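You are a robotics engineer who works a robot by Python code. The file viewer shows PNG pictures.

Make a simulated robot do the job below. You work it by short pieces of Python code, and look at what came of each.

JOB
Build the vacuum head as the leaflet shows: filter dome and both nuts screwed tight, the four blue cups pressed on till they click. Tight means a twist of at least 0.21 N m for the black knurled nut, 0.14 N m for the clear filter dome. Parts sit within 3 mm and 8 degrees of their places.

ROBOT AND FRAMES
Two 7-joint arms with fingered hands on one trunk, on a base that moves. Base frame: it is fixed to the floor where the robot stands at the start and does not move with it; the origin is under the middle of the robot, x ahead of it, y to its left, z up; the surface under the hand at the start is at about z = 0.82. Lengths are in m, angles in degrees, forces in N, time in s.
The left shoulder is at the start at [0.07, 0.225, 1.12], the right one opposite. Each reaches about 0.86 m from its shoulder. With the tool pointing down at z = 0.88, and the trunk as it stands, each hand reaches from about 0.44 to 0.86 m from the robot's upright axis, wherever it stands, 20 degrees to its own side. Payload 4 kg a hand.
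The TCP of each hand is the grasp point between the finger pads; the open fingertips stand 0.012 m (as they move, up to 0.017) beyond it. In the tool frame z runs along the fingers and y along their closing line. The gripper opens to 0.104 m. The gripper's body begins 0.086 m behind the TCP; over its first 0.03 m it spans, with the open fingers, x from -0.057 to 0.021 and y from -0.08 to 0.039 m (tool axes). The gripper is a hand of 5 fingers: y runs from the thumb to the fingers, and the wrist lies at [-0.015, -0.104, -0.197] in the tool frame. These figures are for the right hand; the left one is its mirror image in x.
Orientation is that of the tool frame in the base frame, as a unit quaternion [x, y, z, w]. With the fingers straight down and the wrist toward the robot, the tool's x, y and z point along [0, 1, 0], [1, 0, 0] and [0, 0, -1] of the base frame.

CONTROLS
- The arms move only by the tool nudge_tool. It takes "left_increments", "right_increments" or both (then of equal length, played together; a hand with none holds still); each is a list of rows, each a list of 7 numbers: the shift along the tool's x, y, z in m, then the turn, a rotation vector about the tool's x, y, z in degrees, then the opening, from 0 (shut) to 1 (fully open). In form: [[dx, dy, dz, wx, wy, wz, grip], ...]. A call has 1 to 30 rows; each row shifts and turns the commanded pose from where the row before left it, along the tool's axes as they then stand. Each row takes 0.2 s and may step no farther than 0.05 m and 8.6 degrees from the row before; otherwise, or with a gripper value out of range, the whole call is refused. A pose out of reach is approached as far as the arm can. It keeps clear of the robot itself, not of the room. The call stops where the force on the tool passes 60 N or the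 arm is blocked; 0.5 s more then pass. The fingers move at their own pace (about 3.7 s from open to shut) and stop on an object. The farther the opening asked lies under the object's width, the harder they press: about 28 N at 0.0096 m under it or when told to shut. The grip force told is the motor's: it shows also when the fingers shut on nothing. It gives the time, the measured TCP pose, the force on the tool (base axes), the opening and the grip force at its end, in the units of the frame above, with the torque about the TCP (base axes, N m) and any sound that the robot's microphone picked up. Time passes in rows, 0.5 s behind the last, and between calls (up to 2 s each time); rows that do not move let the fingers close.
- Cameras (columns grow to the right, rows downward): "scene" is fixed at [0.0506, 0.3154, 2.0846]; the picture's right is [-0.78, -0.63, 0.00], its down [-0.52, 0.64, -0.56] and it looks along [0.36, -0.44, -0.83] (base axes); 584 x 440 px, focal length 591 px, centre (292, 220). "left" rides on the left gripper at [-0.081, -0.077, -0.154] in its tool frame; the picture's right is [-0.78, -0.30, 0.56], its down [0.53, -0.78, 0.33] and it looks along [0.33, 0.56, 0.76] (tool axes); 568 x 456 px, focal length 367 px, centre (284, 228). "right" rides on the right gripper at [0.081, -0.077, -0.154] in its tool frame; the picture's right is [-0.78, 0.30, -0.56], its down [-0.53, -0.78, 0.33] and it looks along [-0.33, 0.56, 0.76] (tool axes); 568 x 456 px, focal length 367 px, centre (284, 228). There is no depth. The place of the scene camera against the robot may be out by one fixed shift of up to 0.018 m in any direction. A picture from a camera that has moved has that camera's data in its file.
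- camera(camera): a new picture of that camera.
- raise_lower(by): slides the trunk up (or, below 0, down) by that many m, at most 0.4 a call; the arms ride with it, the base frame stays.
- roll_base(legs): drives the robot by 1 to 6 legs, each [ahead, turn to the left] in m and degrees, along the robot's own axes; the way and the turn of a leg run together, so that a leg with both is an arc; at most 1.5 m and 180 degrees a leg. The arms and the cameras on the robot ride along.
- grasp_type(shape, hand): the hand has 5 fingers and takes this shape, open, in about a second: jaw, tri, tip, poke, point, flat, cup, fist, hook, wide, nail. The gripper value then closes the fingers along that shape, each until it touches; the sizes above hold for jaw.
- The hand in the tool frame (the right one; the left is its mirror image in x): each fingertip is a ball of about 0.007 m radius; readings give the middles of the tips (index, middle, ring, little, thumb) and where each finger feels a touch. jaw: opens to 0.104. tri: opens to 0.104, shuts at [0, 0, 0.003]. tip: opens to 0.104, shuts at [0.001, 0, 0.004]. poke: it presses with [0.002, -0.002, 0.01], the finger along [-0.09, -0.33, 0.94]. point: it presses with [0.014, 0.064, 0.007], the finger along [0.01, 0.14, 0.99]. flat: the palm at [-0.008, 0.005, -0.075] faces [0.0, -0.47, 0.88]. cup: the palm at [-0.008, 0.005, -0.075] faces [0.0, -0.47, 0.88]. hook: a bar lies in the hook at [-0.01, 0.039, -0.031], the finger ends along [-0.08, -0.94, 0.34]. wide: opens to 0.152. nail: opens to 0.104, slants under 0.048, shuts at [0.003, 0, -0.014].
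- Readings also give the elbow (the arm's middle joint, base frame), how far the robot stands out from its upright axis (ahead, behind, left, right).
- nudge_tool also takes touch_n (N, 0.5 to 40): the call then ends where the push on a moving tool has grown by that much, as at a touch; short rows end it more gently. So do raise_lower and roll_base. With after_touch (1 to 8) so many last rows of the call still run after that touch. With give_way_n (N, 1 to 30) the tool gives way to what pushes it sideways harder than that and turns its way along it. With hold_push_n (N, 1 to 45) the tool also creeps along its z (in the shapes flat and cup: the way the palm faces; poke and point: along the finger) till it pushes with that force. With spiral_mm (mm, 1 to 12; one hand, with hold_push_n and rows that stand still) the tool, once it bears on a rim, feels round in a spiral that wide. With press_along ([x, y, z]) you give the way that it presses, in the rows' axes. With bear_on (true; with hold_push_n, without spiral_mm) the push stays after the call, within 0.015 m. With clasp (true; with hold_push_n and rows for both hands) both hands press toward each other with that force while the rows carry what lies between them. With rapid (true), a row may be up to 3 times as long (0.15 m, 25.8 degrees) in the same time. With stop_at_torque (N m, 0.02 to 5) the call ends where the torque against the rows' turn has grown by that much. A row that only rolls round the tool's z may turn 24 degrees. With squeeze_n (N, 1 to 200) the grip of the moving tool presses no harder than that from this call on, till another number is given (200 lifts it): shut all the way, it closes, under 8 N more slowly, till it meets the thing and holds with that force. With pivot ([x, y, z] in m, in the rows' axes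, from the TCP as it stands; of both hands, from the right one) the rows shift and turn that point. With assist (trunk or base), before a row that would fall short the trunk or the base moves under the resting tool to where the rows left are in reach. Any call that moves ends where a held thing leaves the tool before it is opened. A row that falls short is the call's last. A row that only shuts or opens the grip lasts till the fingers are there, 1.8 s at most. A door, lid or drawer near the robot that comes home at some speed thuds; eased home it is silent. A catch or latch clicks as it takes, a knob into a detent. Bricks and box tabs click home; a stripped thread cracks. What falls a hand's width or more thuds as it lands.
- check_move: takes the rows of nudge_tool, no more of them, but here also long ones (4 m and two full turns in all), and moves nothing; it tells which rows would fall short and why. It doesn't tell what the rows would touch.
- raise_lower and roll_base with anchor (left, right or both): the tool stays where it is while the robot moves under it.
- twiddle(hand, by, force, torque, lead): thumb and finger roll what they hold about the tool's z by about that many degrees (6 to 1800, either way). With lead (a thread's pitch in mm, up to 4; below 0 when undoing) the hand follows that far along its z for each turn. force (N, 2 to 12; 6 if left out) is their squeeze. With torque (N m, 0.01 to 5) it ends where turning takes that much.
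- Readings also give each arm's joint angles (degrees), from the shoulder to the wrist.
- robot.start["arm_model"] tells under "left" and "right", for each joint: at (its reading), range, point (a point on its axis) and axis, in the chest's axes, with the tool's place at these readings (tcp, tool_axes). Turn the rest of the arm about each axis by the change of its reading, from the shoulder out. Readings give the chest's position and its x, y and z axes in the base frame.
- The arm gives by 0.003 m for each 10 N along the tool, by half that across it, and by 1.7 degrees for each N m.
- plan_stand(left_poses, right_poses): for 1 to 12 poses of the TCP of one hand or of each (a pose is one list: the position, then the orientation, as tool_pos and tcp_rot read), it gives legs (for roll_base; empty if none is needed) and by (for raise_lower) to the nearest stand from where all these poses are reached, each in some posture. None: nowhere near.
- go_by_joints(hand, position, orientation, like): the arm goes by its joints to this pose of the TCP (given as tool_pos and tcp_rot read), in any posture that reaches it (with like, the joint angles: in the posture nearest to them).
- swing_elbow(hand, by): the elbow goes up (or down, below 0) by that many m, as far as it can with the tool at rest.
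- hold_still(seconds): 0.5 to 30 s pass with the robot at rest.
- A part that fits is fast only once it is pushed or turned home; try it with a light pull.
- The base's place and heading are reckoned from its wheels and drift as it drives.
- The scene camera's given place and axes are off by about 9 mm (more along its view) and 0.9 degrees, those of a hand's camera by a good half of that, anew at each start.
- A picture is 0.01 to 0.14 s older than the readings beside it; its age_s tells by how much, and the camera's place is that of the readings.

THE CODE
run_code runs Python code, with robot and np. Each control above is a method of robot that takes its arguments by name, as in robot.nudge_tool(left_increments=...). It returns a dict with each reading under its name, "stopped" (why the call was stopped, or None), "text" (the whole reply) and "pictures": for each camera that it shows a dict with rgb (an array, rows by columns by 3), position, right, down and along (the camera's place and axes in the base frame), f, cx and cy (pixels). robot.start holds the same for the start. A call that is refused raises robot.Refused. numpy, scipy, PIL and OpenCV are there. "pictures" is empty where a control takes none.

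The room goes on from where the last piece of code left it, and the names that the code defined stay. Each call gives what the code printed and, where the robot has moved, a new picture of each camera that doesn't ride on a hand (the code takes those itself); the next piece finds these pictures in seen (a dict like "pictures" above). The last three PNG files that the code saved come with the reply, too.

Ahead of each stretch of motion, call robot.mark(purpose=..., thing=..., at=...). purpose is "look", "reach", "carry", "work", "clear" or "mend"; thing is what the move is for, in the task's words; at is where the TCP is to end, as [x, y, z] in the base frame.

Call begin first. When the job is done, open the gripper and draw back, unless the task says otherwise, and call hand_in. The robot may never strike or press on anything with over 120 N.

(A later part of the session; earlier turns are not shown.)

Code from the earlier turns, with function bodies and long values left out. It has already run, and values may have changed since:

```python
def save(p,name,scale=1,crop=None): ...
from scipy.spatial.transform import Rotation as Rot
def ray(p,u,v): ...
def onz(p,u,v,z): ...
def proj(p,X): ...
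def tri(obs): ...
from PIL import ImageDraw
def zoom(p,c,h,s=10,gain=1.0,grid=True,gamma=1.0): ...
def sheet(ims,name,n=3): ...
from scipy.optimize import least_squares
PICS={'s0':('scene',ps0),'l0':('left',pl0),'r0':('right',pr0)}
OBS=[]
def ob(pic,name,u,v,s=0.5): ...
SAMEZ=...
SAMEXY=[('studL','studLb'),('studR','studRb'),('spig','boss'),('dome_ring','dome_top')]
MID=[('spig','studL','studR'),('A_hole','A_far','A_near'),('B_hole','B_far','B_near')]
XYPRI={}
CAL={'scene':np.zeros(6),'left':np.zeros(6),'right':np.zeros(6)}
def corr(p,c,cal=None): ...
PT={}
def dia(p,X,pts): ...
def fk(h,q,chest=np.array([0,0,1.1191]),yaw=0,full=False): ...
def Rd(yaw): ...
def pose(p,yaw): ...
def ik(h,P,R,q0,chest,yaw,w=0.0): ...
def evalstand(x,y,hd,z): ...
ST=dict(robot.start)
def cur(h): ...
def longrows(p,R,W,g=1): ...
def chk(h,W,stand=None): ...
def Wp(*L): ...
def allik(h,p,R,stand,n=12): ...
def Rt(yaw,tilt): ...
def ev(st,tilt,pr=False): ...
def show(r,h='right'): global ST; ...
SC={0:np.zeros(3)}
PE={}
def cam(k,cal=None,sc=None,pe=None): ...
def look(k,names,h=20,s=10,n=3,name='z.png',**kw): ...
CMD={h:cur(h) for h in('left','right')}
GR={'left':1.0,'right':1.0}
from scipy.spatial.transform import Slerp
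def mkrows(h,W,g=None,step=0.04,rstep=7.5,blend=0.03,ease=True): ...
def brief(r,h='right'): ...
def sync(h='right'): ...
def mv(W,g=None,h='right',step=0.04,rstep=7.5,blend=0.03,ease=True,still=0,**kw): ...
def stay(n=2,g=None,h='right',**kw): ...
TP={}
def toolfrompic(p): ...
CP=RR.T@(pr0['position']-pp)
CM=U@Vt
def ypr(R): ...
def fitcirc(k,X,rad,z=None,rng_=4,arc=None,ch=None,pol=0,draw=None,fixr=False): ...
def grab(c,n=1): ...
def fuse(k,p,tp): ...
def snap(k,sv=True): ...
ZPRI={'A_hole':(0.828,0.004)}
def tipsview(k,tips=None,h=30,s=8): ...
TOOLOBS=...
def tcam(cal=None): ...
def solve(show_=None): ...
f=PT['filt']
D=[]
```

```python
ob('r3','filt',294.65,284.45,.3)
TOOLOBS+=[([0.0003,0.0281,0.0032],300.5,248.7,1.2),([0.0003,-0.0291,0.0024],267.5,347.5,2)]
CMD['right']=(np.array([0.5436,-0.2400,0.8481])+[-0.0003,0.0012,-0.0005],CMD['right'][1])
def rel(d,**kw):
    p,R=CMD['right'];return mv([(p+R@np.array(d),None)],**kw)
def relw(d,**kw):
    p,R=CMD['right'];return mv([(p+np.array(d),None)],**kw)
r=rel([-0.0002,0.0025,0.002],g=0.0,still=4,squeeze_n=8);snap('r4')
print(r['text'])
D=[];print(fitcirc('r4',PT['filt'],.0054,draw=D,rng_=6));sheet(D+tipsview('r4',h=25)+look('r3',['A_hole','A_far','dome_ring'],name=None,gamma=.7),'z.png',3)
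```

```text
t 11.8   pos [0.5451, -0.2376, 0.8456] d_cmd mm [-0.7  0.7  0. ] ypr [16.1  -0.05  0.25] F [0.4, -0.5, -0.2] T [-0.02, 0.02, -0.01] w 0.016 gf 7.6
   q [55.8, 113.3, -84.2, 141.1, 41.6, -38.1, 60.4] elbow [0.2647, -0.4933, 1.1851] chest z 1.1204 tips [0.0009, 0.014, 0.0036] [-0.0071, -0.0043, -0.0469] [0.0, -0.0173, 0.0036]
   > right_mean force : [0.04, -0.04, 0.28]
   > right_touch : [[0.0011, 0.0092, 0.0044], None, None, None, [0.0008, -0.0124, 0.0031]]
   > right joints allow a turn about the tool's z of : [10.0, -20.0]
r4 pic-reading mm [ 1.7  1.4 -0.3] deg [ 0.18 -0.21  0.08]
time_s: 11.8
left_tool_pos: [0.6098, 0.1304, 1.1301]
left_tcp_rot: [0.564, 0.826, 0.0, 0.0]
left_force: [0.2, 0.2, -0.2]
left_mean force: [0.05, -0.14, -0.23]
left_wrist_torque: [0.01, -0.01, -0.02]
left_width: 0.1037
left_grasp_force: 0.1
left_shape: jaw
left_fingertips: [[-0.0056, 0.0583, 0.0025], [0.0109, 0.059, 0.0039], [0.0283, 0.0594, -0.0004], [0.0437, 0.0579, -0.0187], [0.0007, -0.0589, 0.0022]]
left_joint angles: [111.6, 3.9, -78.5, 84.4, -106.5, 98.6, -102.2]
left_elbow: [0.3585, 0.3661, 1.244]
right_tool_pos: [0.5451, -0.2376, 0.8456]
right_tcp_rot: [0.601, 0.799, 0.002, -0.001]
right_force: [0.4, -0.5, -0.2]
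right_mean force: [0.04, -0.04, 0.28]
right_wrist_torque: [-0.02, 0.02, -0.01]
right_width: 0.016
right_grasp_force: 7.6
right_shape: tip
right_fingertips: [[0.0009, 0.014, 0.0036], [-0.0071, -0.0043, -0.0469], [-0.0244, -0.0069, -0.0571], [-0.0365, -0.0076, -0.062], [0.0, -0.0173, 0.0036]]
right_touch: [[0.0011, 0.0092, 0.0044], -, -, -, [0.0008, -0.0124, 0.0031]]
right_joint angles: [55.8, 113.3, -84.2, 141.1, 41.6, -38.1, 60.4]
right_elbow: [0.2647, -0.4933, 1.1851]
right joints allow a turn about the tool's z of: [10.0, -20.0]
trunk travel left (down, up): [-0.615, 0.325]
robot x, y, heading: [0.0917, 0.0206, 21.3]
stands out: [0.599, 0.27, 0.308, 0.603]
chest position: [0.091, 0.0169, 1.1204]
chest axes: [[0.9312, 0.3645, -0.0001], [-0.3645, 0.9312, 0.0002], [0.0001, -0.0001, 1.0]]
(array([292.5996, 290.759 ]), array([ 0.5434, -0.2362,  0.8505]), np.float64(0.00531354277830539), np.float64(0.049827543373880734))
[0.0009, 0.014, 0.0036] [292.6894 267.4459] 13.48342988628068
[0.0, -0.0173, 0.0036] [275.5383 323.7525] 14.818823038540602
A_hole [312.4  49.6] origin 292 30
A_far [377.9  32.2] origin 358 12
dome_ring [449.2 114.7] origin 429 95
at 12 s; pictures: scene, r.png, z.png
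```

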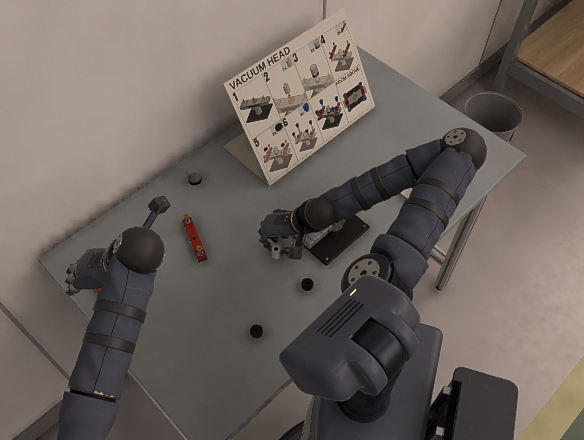

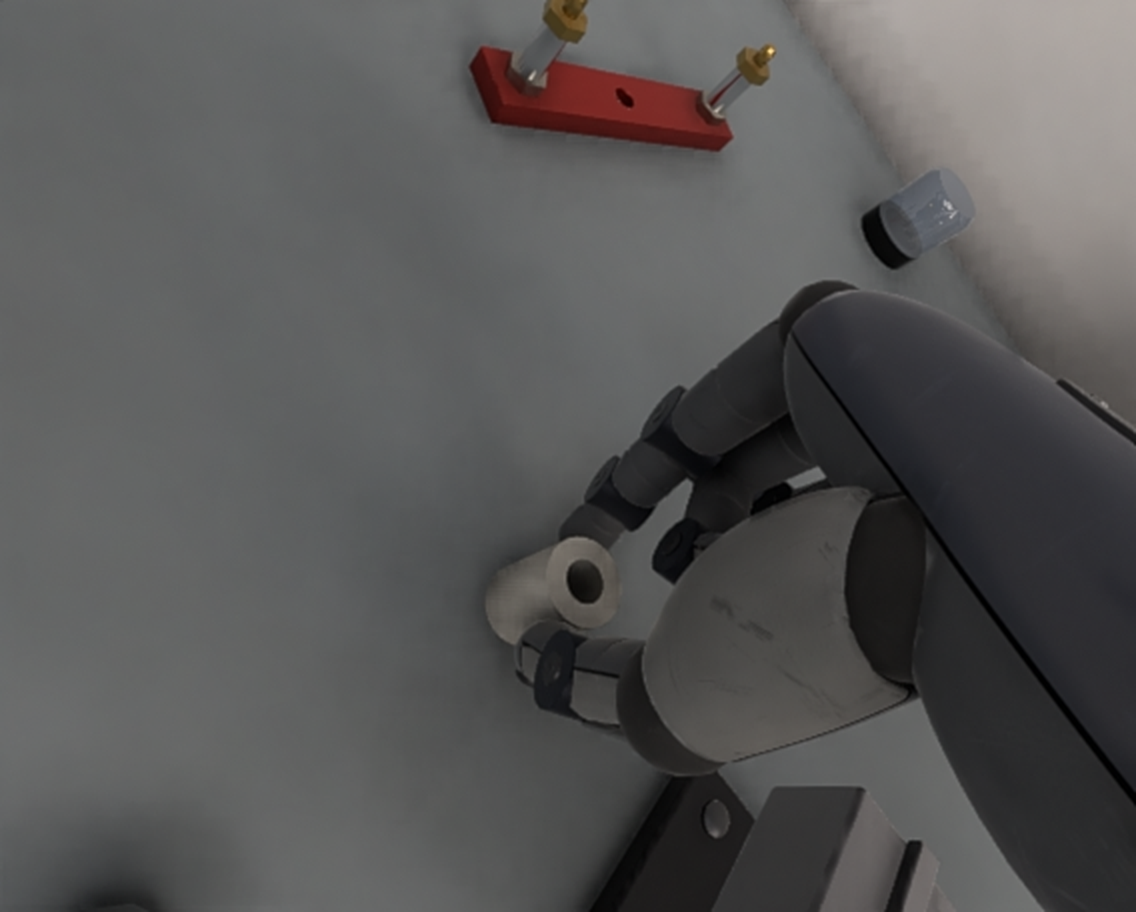

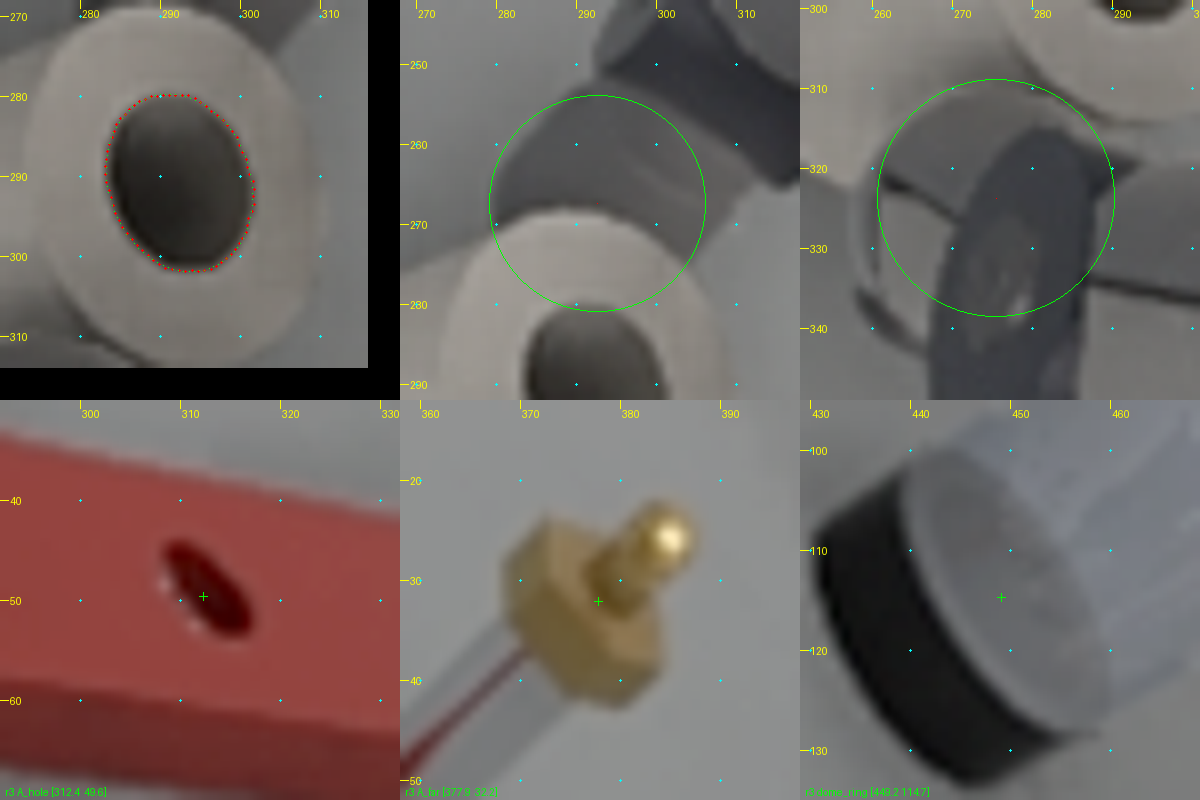

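```python
for a in [('A_hole',312.9,48.9),('A_far',379.2,31),('dome_ring',449.6,114.3)]: ob('r3',*a)
print('filter top in tool',onz(tcam(),292.6,290.76,-0.005))
s=PT['spig'];p,R=CMD['right']
robot.mark(purpose='carry',thing='filter',at=[s[0],s[1],0.943])
tg=np.array([s[0],s[1],0.982])-Rd(35)@[0.001,-0.0016,0]
r=mv([([p[0],p[1],0.985],16),(tg,35)],step=0.03,blend=0.025,still=1);snap('r5')
sheet(look('r5',['spig'],h=60,s=8,name=None,gamma=.7),'z.png')
```

```text
filter top in tool [ 0.0014 -0.0022 -0.005 ]
t 14.6   pos [0.4826, -0.3753, 0.9818] d_cmd mm [ 2.2  0.3 -0.2] ypr [34.97 -0.05  0.1 ] F [1.5, 0.9, -0.5] T [0.01, 0.02, 0.03] w 0.0147 gf 7.9
   q [79.4, 141.3, -76.2, 124.7, 120.9, -59.4, -34.6] elbow [0.0929, -0.4605, 1.1715] chest z 1.1209 tips [0.0009, 0.014, 0.0036] [-0.008, -0.003, -0.0581] [-0.0004, -0.0173, 0.0039]
   > right_touch : [[0.0016, 0.0086, 0.0043], None, None, None, [-0.0002, -0.0115, 0.003]]
   > right joints allow a turn about the tool's z of : [60.0, -170.0]
r5 pic-reading mm [ 0.6 -0.5  1.6] deg [ 0.1   0.04 -0.08]
spig [240.8 310.2] origin 181 250
at 15 s; pictures: scene, r.png, z.png
```

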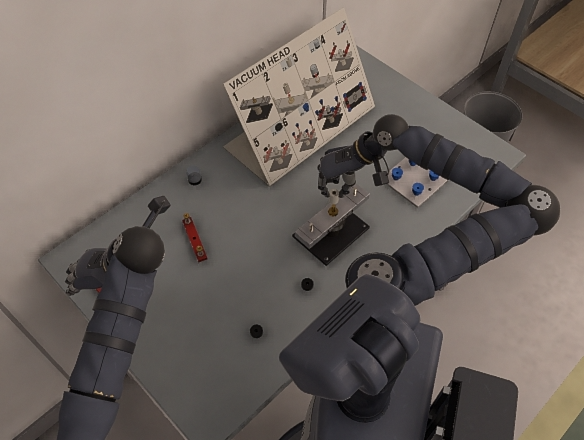

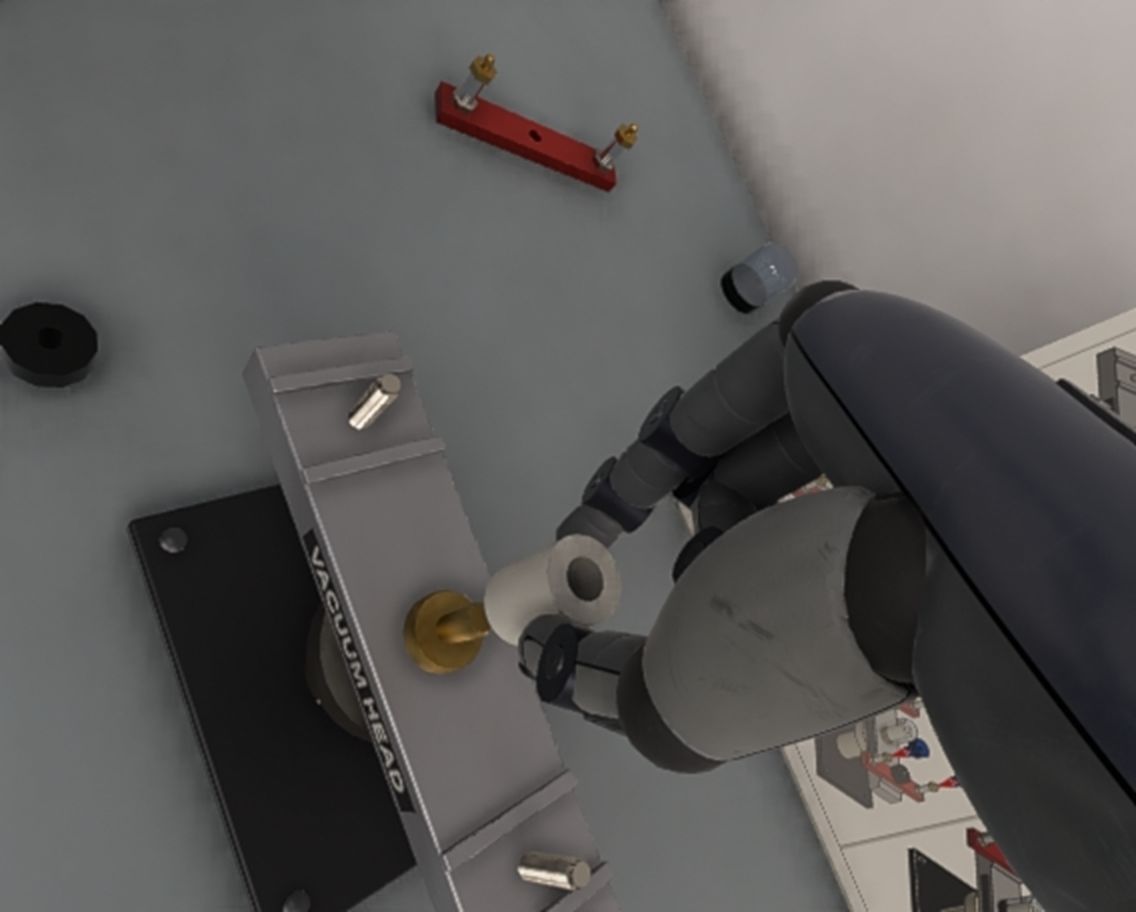

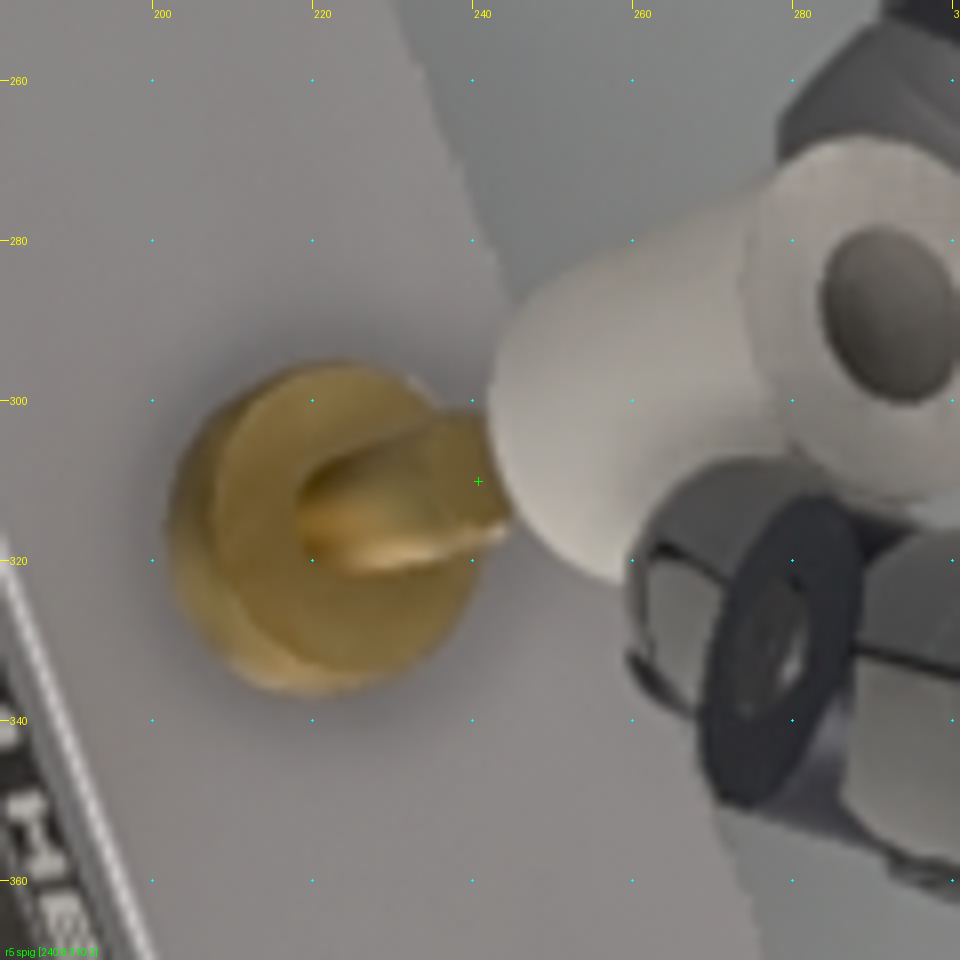

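```python
D=[]
print(fitcirc('r5',PT['boss'],.0125,draw=D,rng_=3,ch=[1,0,-.7]))
print(fitcirc('r5',onz(cam('r5'),194,192.5,.9368),.004,draw=D,rng_=2,ch=[1,0,-1]))
print(fitcirc('r5',onz(cam('r5'),289.5,438,.9368),.004,draw=D,rng_=2,ch=[1,0,-1]))
print(fitcirc('r0',PT['boss'],.0125,draw=D,rng_=1.5,ch=[1,0,-.7]))
sheet(D,'d.png',4)
look('r5',['studL','studLb','studR','studRb','nut1','A_hole','A_far','A_near','dome_ring'],gamma=.6)
```

```text
(array([225.5315, 314.4734]), array([ 0.4793, -0.3751,  0.9165]), np.float64(0.011825059722923536), np.float64(0.21677576496658466))
(array([194.6186, 192.6779]), array([ 0.4878, -0.3009,  0.9368]), np.float64(0.003744294763877795), np.float64(0.2926905208965524))
(array([288.8438, 436.9655]), array([ 0.4692, -0.449 ,  0.9368]), np.float64(0.00403027817460369), np.float64(0.27962472515566256))
(array([157.9562, 251.8813]), array([ 0.4782, -0.3757,  0.9165]), np.float64(0.011481502090741473), np.float64(0.26543464648268356))
studL [194.8 193.5] origin 175 173
studLb [179.5 210.4] origin 160 190
studR [289.9 438.8] origin 270 419
studRb [264.5 434.4] origin 245 414
nut1 [ 24.9 169.1] origin 5 149
A_hole [267.4  68. ] origin 247 48
A_far [313.7  67.2] origin 294 47
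A_near [242.4  33.7] origin 222 14
dome_ring [374.7 142.6] origin 355 123
at 15 s; pictures: d.png, z.png
```

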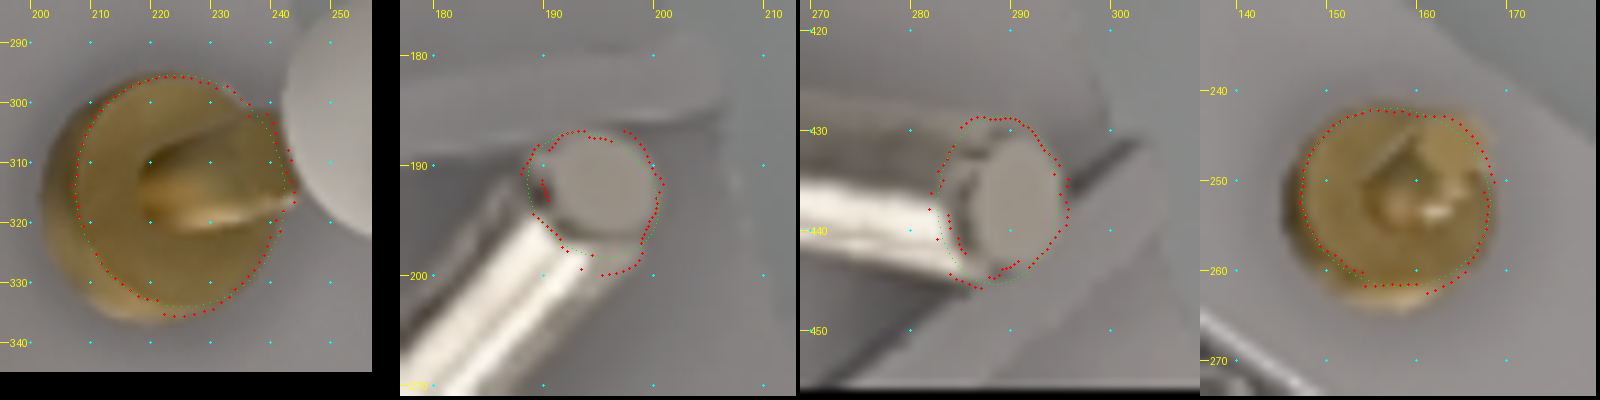

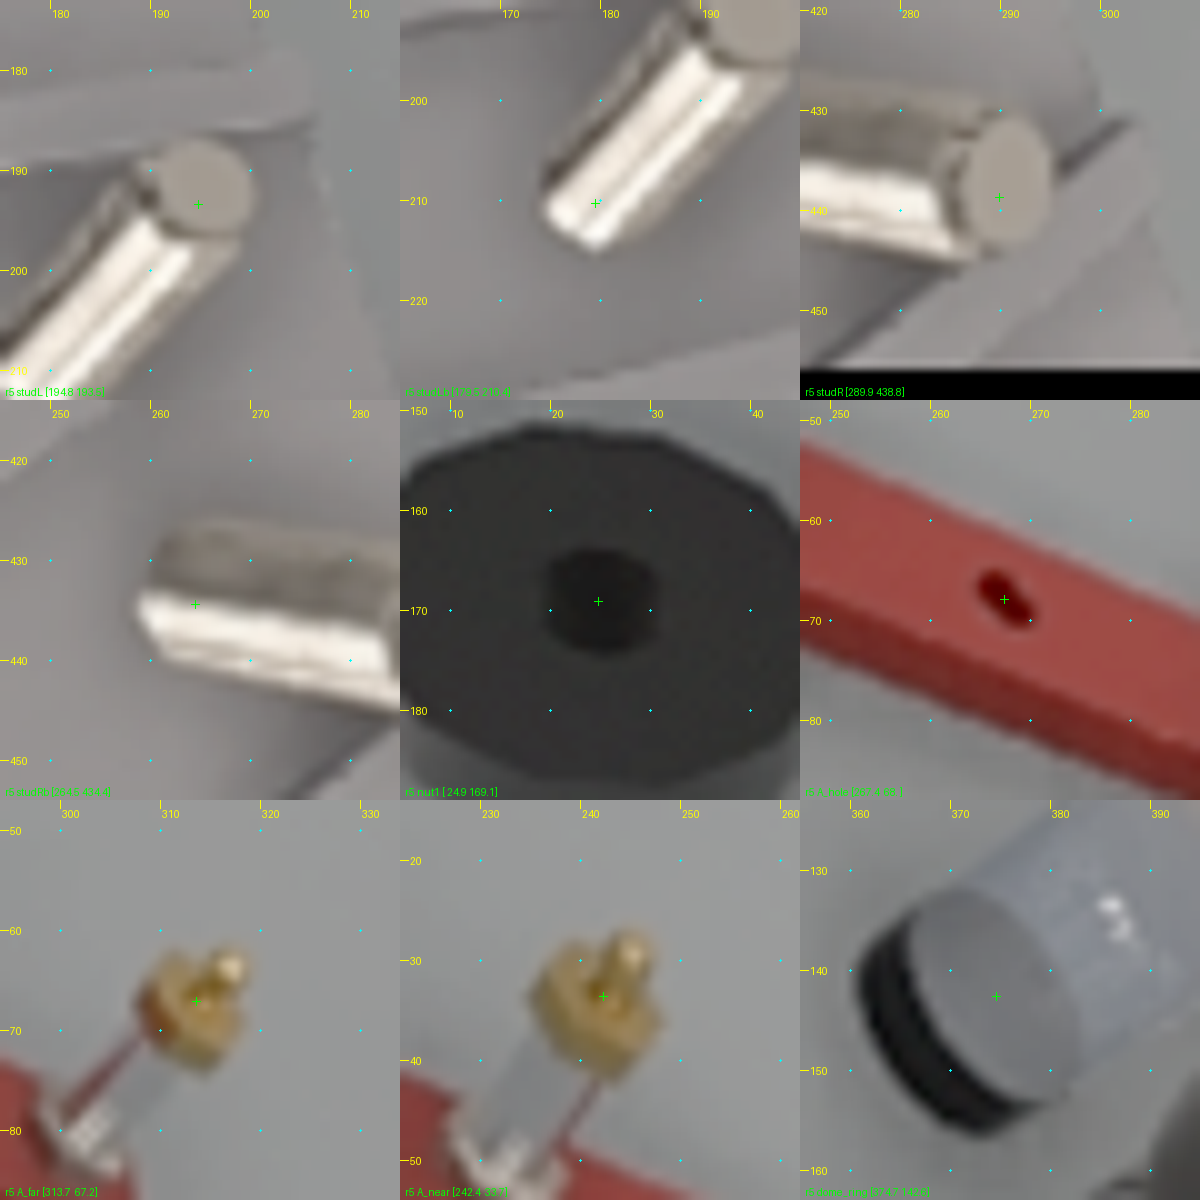

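```python
for a in [('boss',224.9,314.5),('spig',240.3,308.8,.8),('studL',195.3,191.8),('studR',290.8,437.2),('studLb',180,209.5,1),('studRb',264.3,433.2,1),('nut1',25.1,169.1),('A_hole',267.6,68),('A_far',314.2,66.8),('A_near',242.5,33.4),('dome_ring',374.5,142.5)]: ob('r5',*a)
solve(['spig','boss','studL','studR','studLb','filt','nut1','A_hole','dome_ring'])
def tool(k):
    """tool pose consistent with the adjusted camera of picture k"""
    c=cam(k);t=tcam();R=np.array([c['right'],c['down'],c['along']]).T@np.array([t['right'],t['down'],t['along']]);return c['position']-R@t['position'],R
P,R=tool('r5');print('tool',P,ypr(R),'cmd',CMD['right'][0])
D=[]
zt=P[2]+0.005
a=fitcirc('r5',onz(cam('r5'),292.3,289.5,zt),.0053,draw=D);print(a)
a=fitcirc('r5',a[1],.011,draw=D);print(a)
b=fitcirc('r5',a[1]-[0,0,.03],a[2],draw=D,arc=(110,235),fixr=True);print(b)
sheet(D,'d.png',4)
```

```text
right [-2.9501  4.2992  5.187 ] [ 0.0188 -0.0277  0.0813] [0.5583 0.7003 1.4438] cost 12.322631266280503 69 {0: array([ 0.0003,  0.0007, -0.0095])}
spig [ 0.4782 -0.3746  0.939 ] [1.2 0.7 1.9]
boss [ 0.4782 -0.3746  0.9182] [1.2 0.7 2. ]
studL [ 0.4873 -0.3006  0.9392] [1.2 0.7 1.8]
studR [ 0.4691 -0.4487  0.9392] [1.3 1.  1.8]
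studLb [ 0.4873 -0.3006  0.9114] [1.2 0.7 2. ]
filt [ 0.5443 -0.2369  0.8519] [1.1 0.6 1.6]
nut1 [ 0.4314 -0.2171  0.8373] [1.  0.8 1.6]
A_hole [ 0.7294 -0.143   0.8311] [1.3 0.9 1.5]
dome_ring [ 0.862  -0.2798  0.8319] [1.8 1.2 1.8]
tool [ 0.4829 -0.3755  0.9827] [35.   -0.03  0.12] cmd [ 0.4804 -0.3756  0.982 ]
(array([292.7069, 289.3895]), array([ 0.481 , -0.3749,  0.9877]), np.float64(0.005360810100173037), np.float64(0.05924044433117462))
(array([292.6425, 289.3297]), array([ 0.481 , -0.3748,  0.9877]), np.float64(0.010869937828985612), np.float64(0.11876295598386641))
(array([260.0612, 302.4069]), array([ 0.4802, -0.3752,  0.9577]), np.float64(0.010869937828985612), np.float64(0.053182220767588814))
at 15 s; pictures: d.png
```

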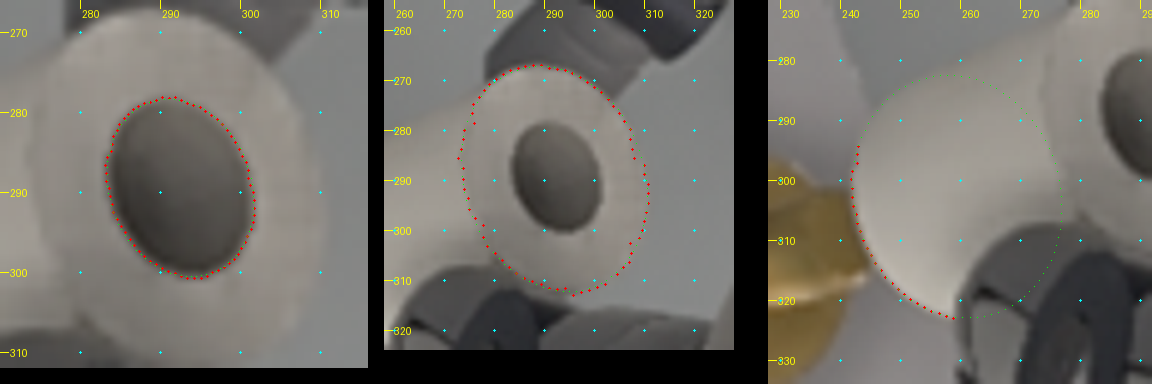

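```python
D=[]
for k in('r2','r3'):
    a=fitcirc(k,PT['filt'],.011)
    for L in(.030,.032): print(k,a[1],a[2],L,fitcirc(k,a[1]-[0,0,L],a[2],arc=(90,235),fixr=True)[1])
r=relw([-0.0022,0.0004,-0.016],step=0.008,still=1);snap('r6',False)
P,R=tool('r6');print(P)
a=fitcirc('r6',onz(cam('r6'),292.7,289.4,P[2]+.006),.0053,draw=D);print(a)
b=fitcirc('r6',PT['boss']-[0,0,.007],.0118,draw=D,arc=(90,240),fixr=True,ch=[1,0,-1]);print(b)
b=fitcirc('r5',PT['boss']-[0,0,.007],.0118,draw=D,arc=(90,240),fixr=True,ch=[1,0,-1]);print(b)
sheet(D+look('r6',['studL','nut1','A_hole'],name=None,gamma=.6),'d.png',3)
look('r6',['spig'],h=60,s=8,gamma=.7)
```

```text
r2 [ 0.5443 -0.237   0.8519] 0.01099674927154851 0.03 [ 0.5443 -0.2371  0.8219]
r2 [ 0.5443 -0.237   0.8519] 0.01099674927154851 0.032 [ 0.5451 -0.2373  0.8199]
r3 [ 0.5442 -0.2369  0.8519] 0.010937628579148956 0.03 [ 0.5442 -0.237   0.8219]
r3 [ 0.5442 -0.2369  0.8519] 0.010937628579148956 0.032 [ 0.5452 -0.2376  0.8199]
t 15.7   pos [0.479, -0.3755, 0.9669] d_cmd mm [ 0.8 -0.3  0.9] ypr [34.97  0.26  0.  ] F [0.2, 0.8, 0.4] T [0.01, 0.0, -0.02] w 0.0146 gf 7.5
   q [79.9, 142.0, -79.4, 125.8, 119.4, -57.3, -35.3] elbow [0.0909, -0.4591, 1.1666] chest z 1.1209 tips [-0.0002, 0.0133, 0.0051] [-0.008, -0.003, -0.0581] [0.0005, -0.0165, 0.0029]
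   > right_touch : [[0.0015, 0.0094, 0.0039], None, None, None, [0.001, -0.0122, 0.0032]]
   > right joints allow a turn about the tool's z of : [50.0, -170.0]
r6 pic-reading mm [-1.3 -0.1  1.3] deg [ 0.06 -0.08  0.02]
[ 0.4783 -0.3755  0.9676]
(array([292.2188, 289.4912]), array([ 0.4755, -0.3747,  0.9736]), np.float64(0.005303942648361765), np.float64(0.0549984783676169))
(array([236.6561, 311.2157]), array([ 0.4772, -0.3759,  0.9112]), 0.0118, np.float64(0.12401110762782272))
(array([219.5829, 317.0015]), array([ 0.4777, -0.3747,  0.9112]), 0.0118, np.float64(0.12029658210623191))
studL [211.9 178.6] origin 192 159
nut1 [ 33.7 157. ] origin 14 137
A_hole [277.4  58.2] origin 257 38
spig [259.8 300.1] origin 200 240
at 16 s; pictures: scene, d.png, z.png
```

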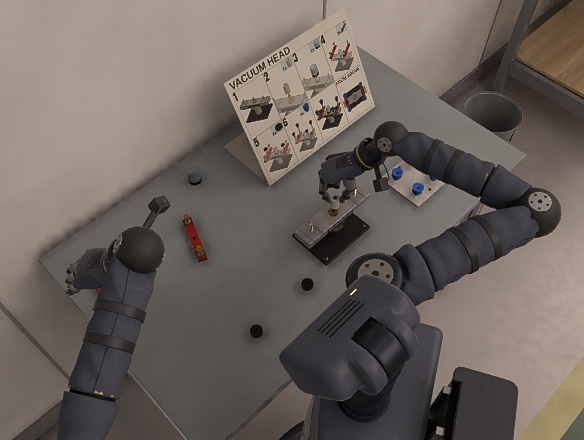

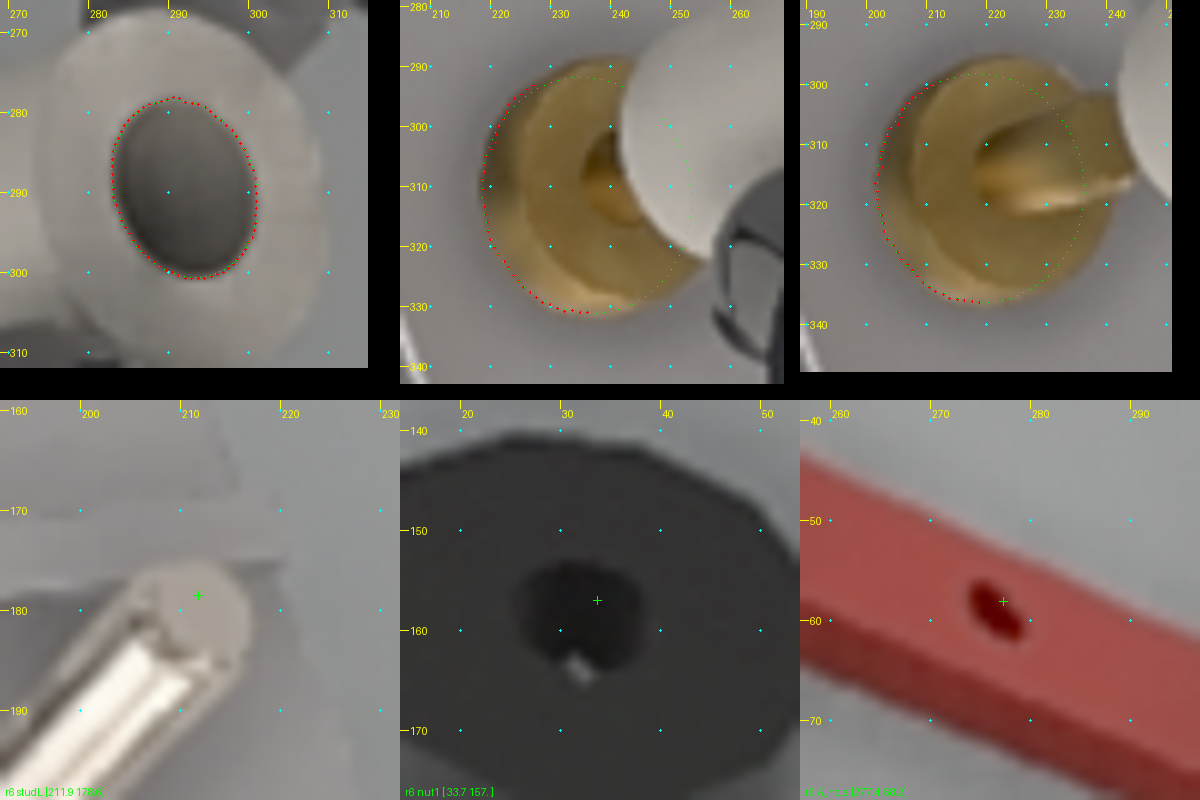

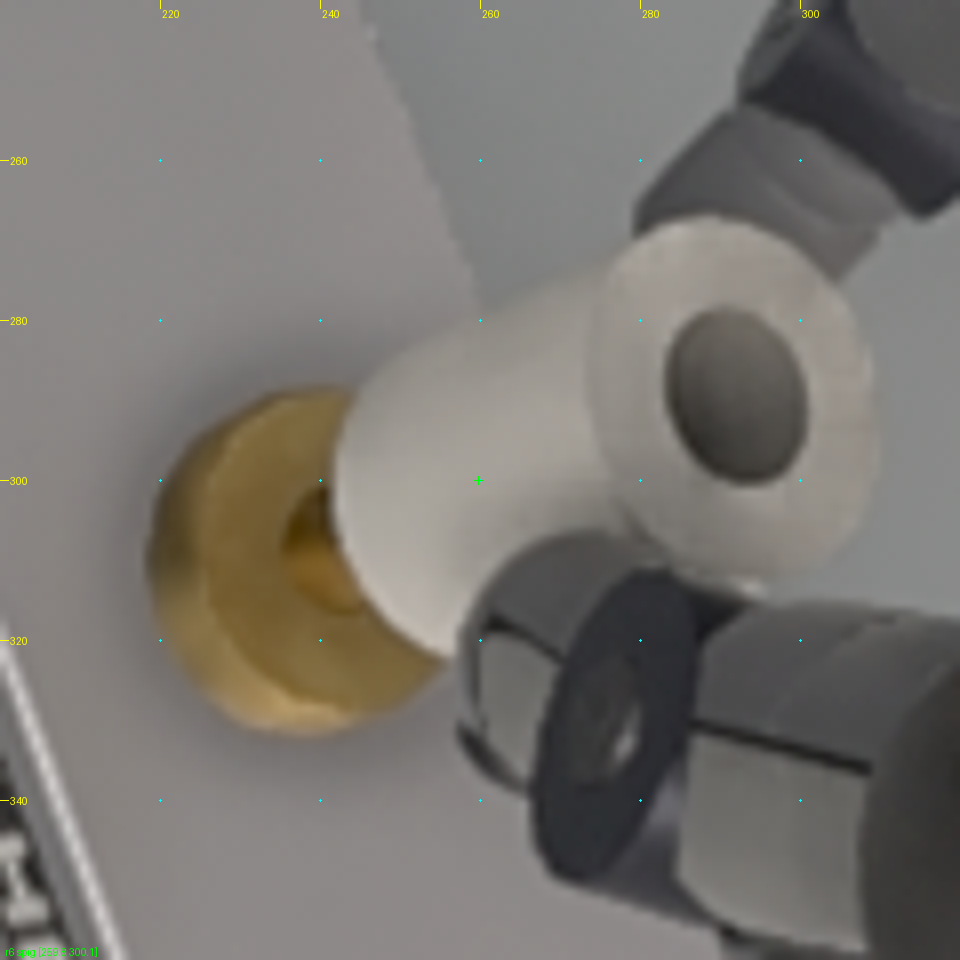

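```python
p,R=CMD['right'];q=p+[0.0016,-0.0008,-0.001]
cmd_before=(q.copy(),R)
r=mv([(q,None),(q+[0,0,-0.026],None)],step=0.0022,blend=0,ease=False,touch_n=3);snap('r7',False)
look('r7',['spig'],h=60,s=8,gamma=.7)
```

```text
t 19.0 STOP stopped in row 13 (right hand): the force on the tool changed by as much as was asked; the commanded pose now lies on the row's line, as far along as the tool got pos [0.4801, -0.376, 0.9418] d_cmd mm [0.3 0.  2.8] ypr [34.97  0.1   0.05] F [1.1, -1.3, 2.0] T [0.03, -0.02, 0.04] w 0.0148 gf 8.2
   q [80.5, 141.5, -84.4, 126.0, 117.0, -53.9, -36.7] elbow [0.0903, -0.4606, 1.1613] chest z 1.1209 tips [-0.0002, 0.0133, 0.0051] [-0.008, -0.003, -0.0581] [-0.0002, -0.0171, 0.0031]
   > right_touch : [[0.0014, 0.0095, 0.0039], None, None, None, [-0.0005, -0.0112, 0.0034]]
   > right joints allow a turn about the tool's z of : [50.0, -170.0]
   > stopped in row 13 (right hand) : the force on the tool changed by as much as was asked; the commanded pose now lies on the row's line, as far along as the tool got
r7 pic-reading mm [0.1 0.7 2.9] deg [ 0.07 -0.17  0.09]
spig [281.5 292.6] origin 222 233
at 19 s; pictures: scene, z.png
```

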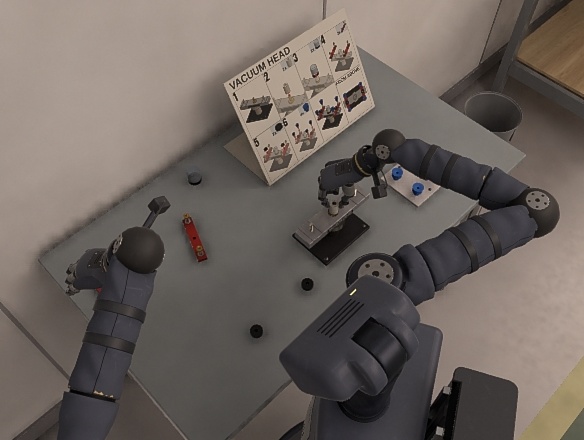

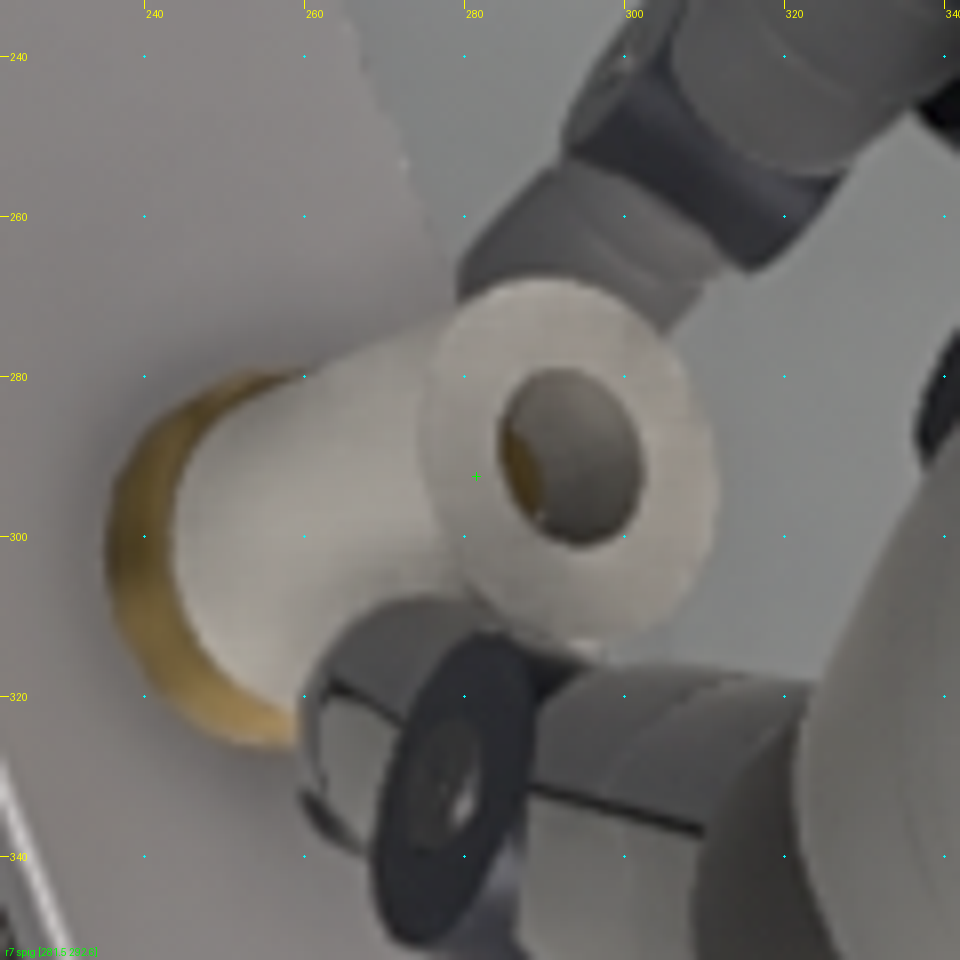

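```python
CMD['right']=(np.array([*cmd_before[0][:2],0.9428]),cmd_before[1]);SPIG_CMD=CMD['right'][0].copy()
def mv(W,g=None,h='right',step=0.04,rstep=7.5,blend=0.03,ease=True,still=0,gs=None,**kw):
    rows,poses=mkrows(h,W,g,step,rstep,blend,ease);p0=CMD[h]
    rows+=[[0,0,0,0,0,0,rows[-1][6]] for i in range(still)]
    if gs is not None:
        for i,x in enumerate(gs): rows[i][6]=float(x)
    t=robot.check_move(**{h+'_increments':rows})['text']
    if not t.startswith('every row'): raise Exception(t)
    r=robot.nudge_tool(**{h+'_increments':rows},**kw)
    CMD[h]=poses[-1];GR[h]=rows[-1][6]
    if r['stopped']:
        m=np.array(r[h+'_tool_pos']);L=[p0]+poses
        C=[(a[0]+(b[0]-a[0])*t,Slerp([0,1],Rot.from_matrix([a[1],b[1]]))(t).as_matrix()) for a,b in zip(L,L[1:]) for t in np.linspace(0,1,11)]
        CMD[h]=min(C,key=lambda c:np.linalg.norm(c[0]-m))
    brief(r,h)
    return r
robot.mark(purpose='clear',thing='filter',at=[0.48,-0.376,0.99])
r=stay(1,g=0.36)
d=PT['dome_ring'];p,R=CMD['right']
robot.mark(purpose='reach',thing='clear filter dome',at=[d[0],d[1],0.853])
r=mv([(p+[0,0,0.065],None),([0.70,-0.30,0.99],15),([d[0],d[1],0.905],0)],g=0.55,blend=0.025,still=1,gs=[.36,.4,.45]);snap('r8')
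look('r8',['dome_ring'],h=60,s=8,gamma=.7)
```

```text
t 20.7   pos [0.48, -0.3761, 0.9413] d_cmd mm [ 0.2 -0.1 -1.5] ypr [34.97  0.26  0.  ] F [-1.2, 0.5, 0.1] T [0.0, 0.0, -0.02] w 0.0356 gf 0.1
   q [80.5, 141.5, -84.5, 126.0, 116.9, -53.9, -36.7] elbow [0.0903, -0.4606, 1.1613] chest z 1.1209 tips [0.0, 0.0263, 0.0037] [-0.0092, -0.0052, -0.0474] [-0.0002, -0.027, 0.0026]
   > right_mean force : [0.11, -0.06, 0.63]
   > right joints allow a turn about the tool's z of : [50.0, -170.0]
t 24.4   pos [0.8618, -0.2824, 0.9017] d_cmd mm [-0.2 -2.6 -3.3] ypr [-0.16  0.24  0.08] F [0.8, 0.7, -1.0] T [-0.01, 0.05, 0.04] w 0.0564 gf 0.0
   q [57.1, 66.4, -45.5, 73.9, 59.1, -65.7, 24.7] elbow [0.4687, -0.3935, 1.0541] chest z 1.1215 tips [0.0, 0.0342, 0.0041] [-0.0086, -0.0029, -0.0474] [0.001, -0.0366, 0.0033]
   > right joints allow a turn about the tool's z of : [100.0, -70.0]
r8 pic-reading mm [0.5 1.3 0.2] deg [ 0.12 -0.15  0.12]
dome_ring [225.4 311.8] origin 165 252
at 24 s; pictures: scene, r.png, z.png
```

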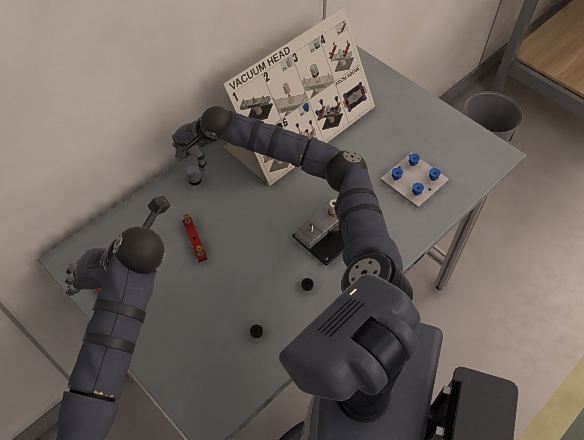

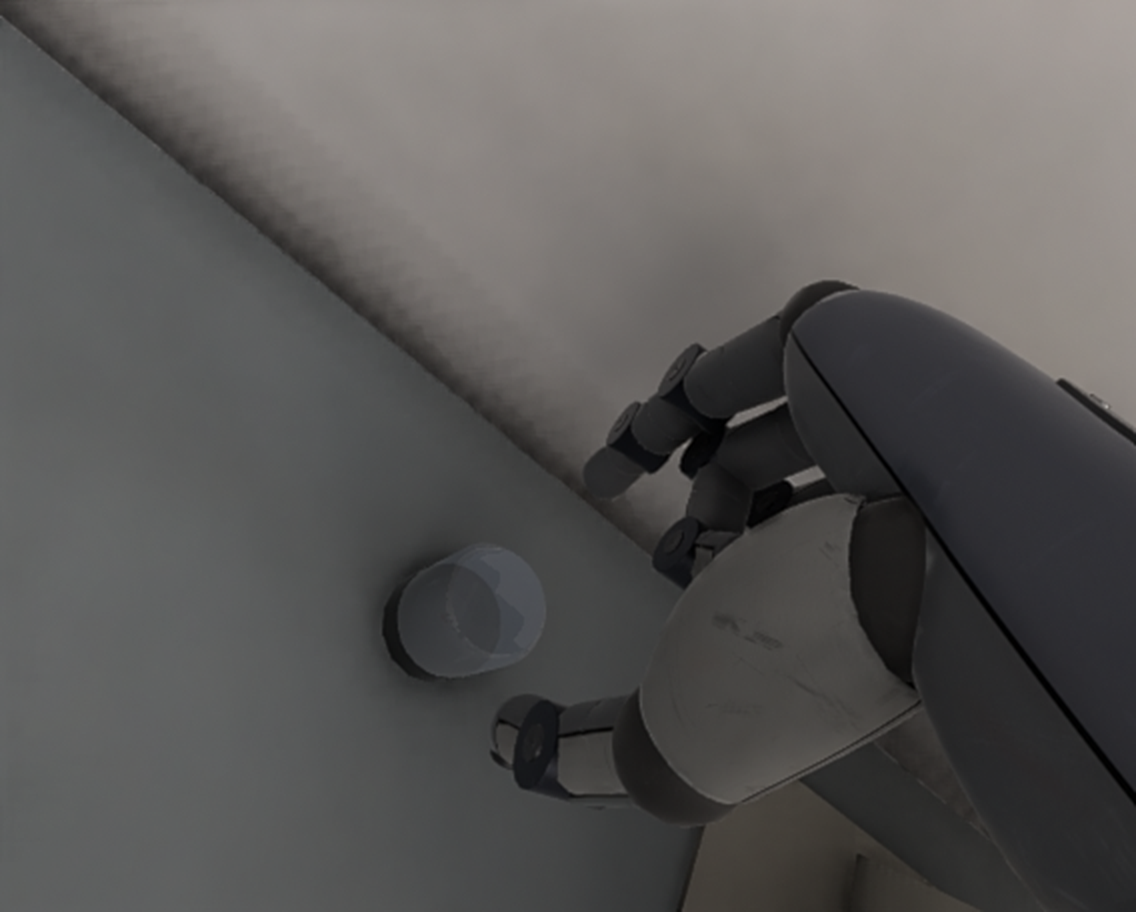

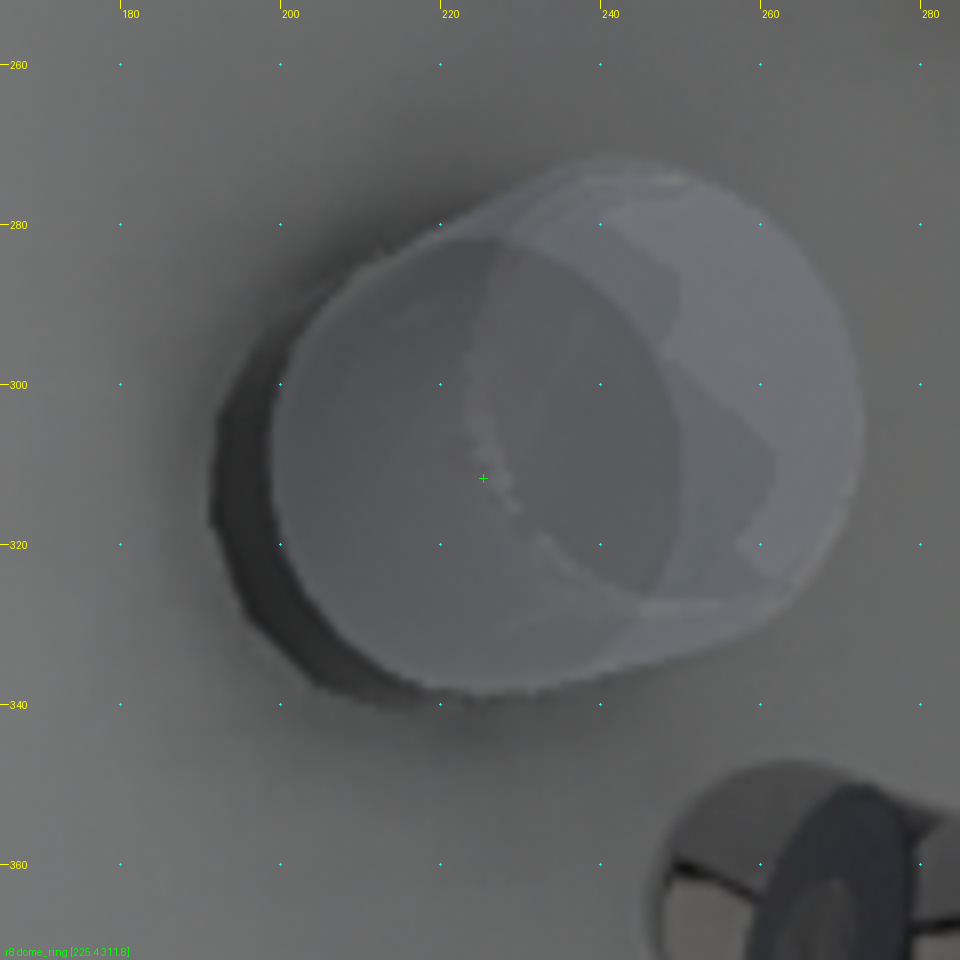

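```python
D=[]
a=fitcirc('r8',onz(cam('r8'),224.6,310.3,PT['dome_ring'][2]),.018,draw=D,rng_=2);print(a);ob('r8','dome_ring',*a[0],.4)
solve(['dome_ring','spig','boss'])
a=fitcirc('r8',PT['dome_ring'],.018,rng_=2);print(a)
for L in(.028,.031,.034): print(L,fitcirc('r8',a[1]+[0,0,L],a[2]-.001,draw=D,arc=(-100,70),rng_=3))
sheet(D,'d.png',4)
print(tool('r8')[0],CMD['right'][0],'table edge',onz(cam('r8'),300,255,.822))
```

```text
(array([225.5589, 309.63  ]), array([ 0.8633, -0.2794,  0.8319]), np.float64(0.017985638761892665), np.float64(0.07356714751785738))
right [-2.9367  4.4912  5.3957] [ 0.0594 -0.028   0.064 ] [0.5247 0.6412 1.3942] cost 12.73228144308435 70 {0: array([ 0.0002,  0.0006, -0.0095])}
dome_ring [ 0.8633 -0.2797  0.8313] [1.  0.9 1.6]
spig [ 0.4785 -0.3748  0.9386] [1.1 0.6 1.9]
boss [ 0.4785 -0.3748  0.9179] [1.1 0.6 1.9]
(array([225.5552, 309.6244]), array([ 0.8633, -0.2797,  0.8313]), np.float64(0.018023256935523754), np.float64(0.07108093724125103))
0.028 (array([248.0811, 302.1104]), array([ 0.8637, -0.2808,  0.8593]), np.float64(0.01708466712198984), np.float64(0.07469322373577364))
0.031 (array([248.0559, 302.1423]), array([ 0.8624, -0.2795,  0.8623]), np.float64(0.0168345096864252), np.float64(0.06805103143358443))
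0.034 (array([248.0838, 302.1115]), array([ 0.8612, -0.2783,  0.8653]), np.float64(0.016542181238926767), np.float64(0.06696265833464402))
[ 0.8619 -0.2818  0.9017] [ 0.862  -0.2798  0.905 ] table edge [ 0.9361 -0.3233  0.822 ]
at 24 s; pictures: d.png
```

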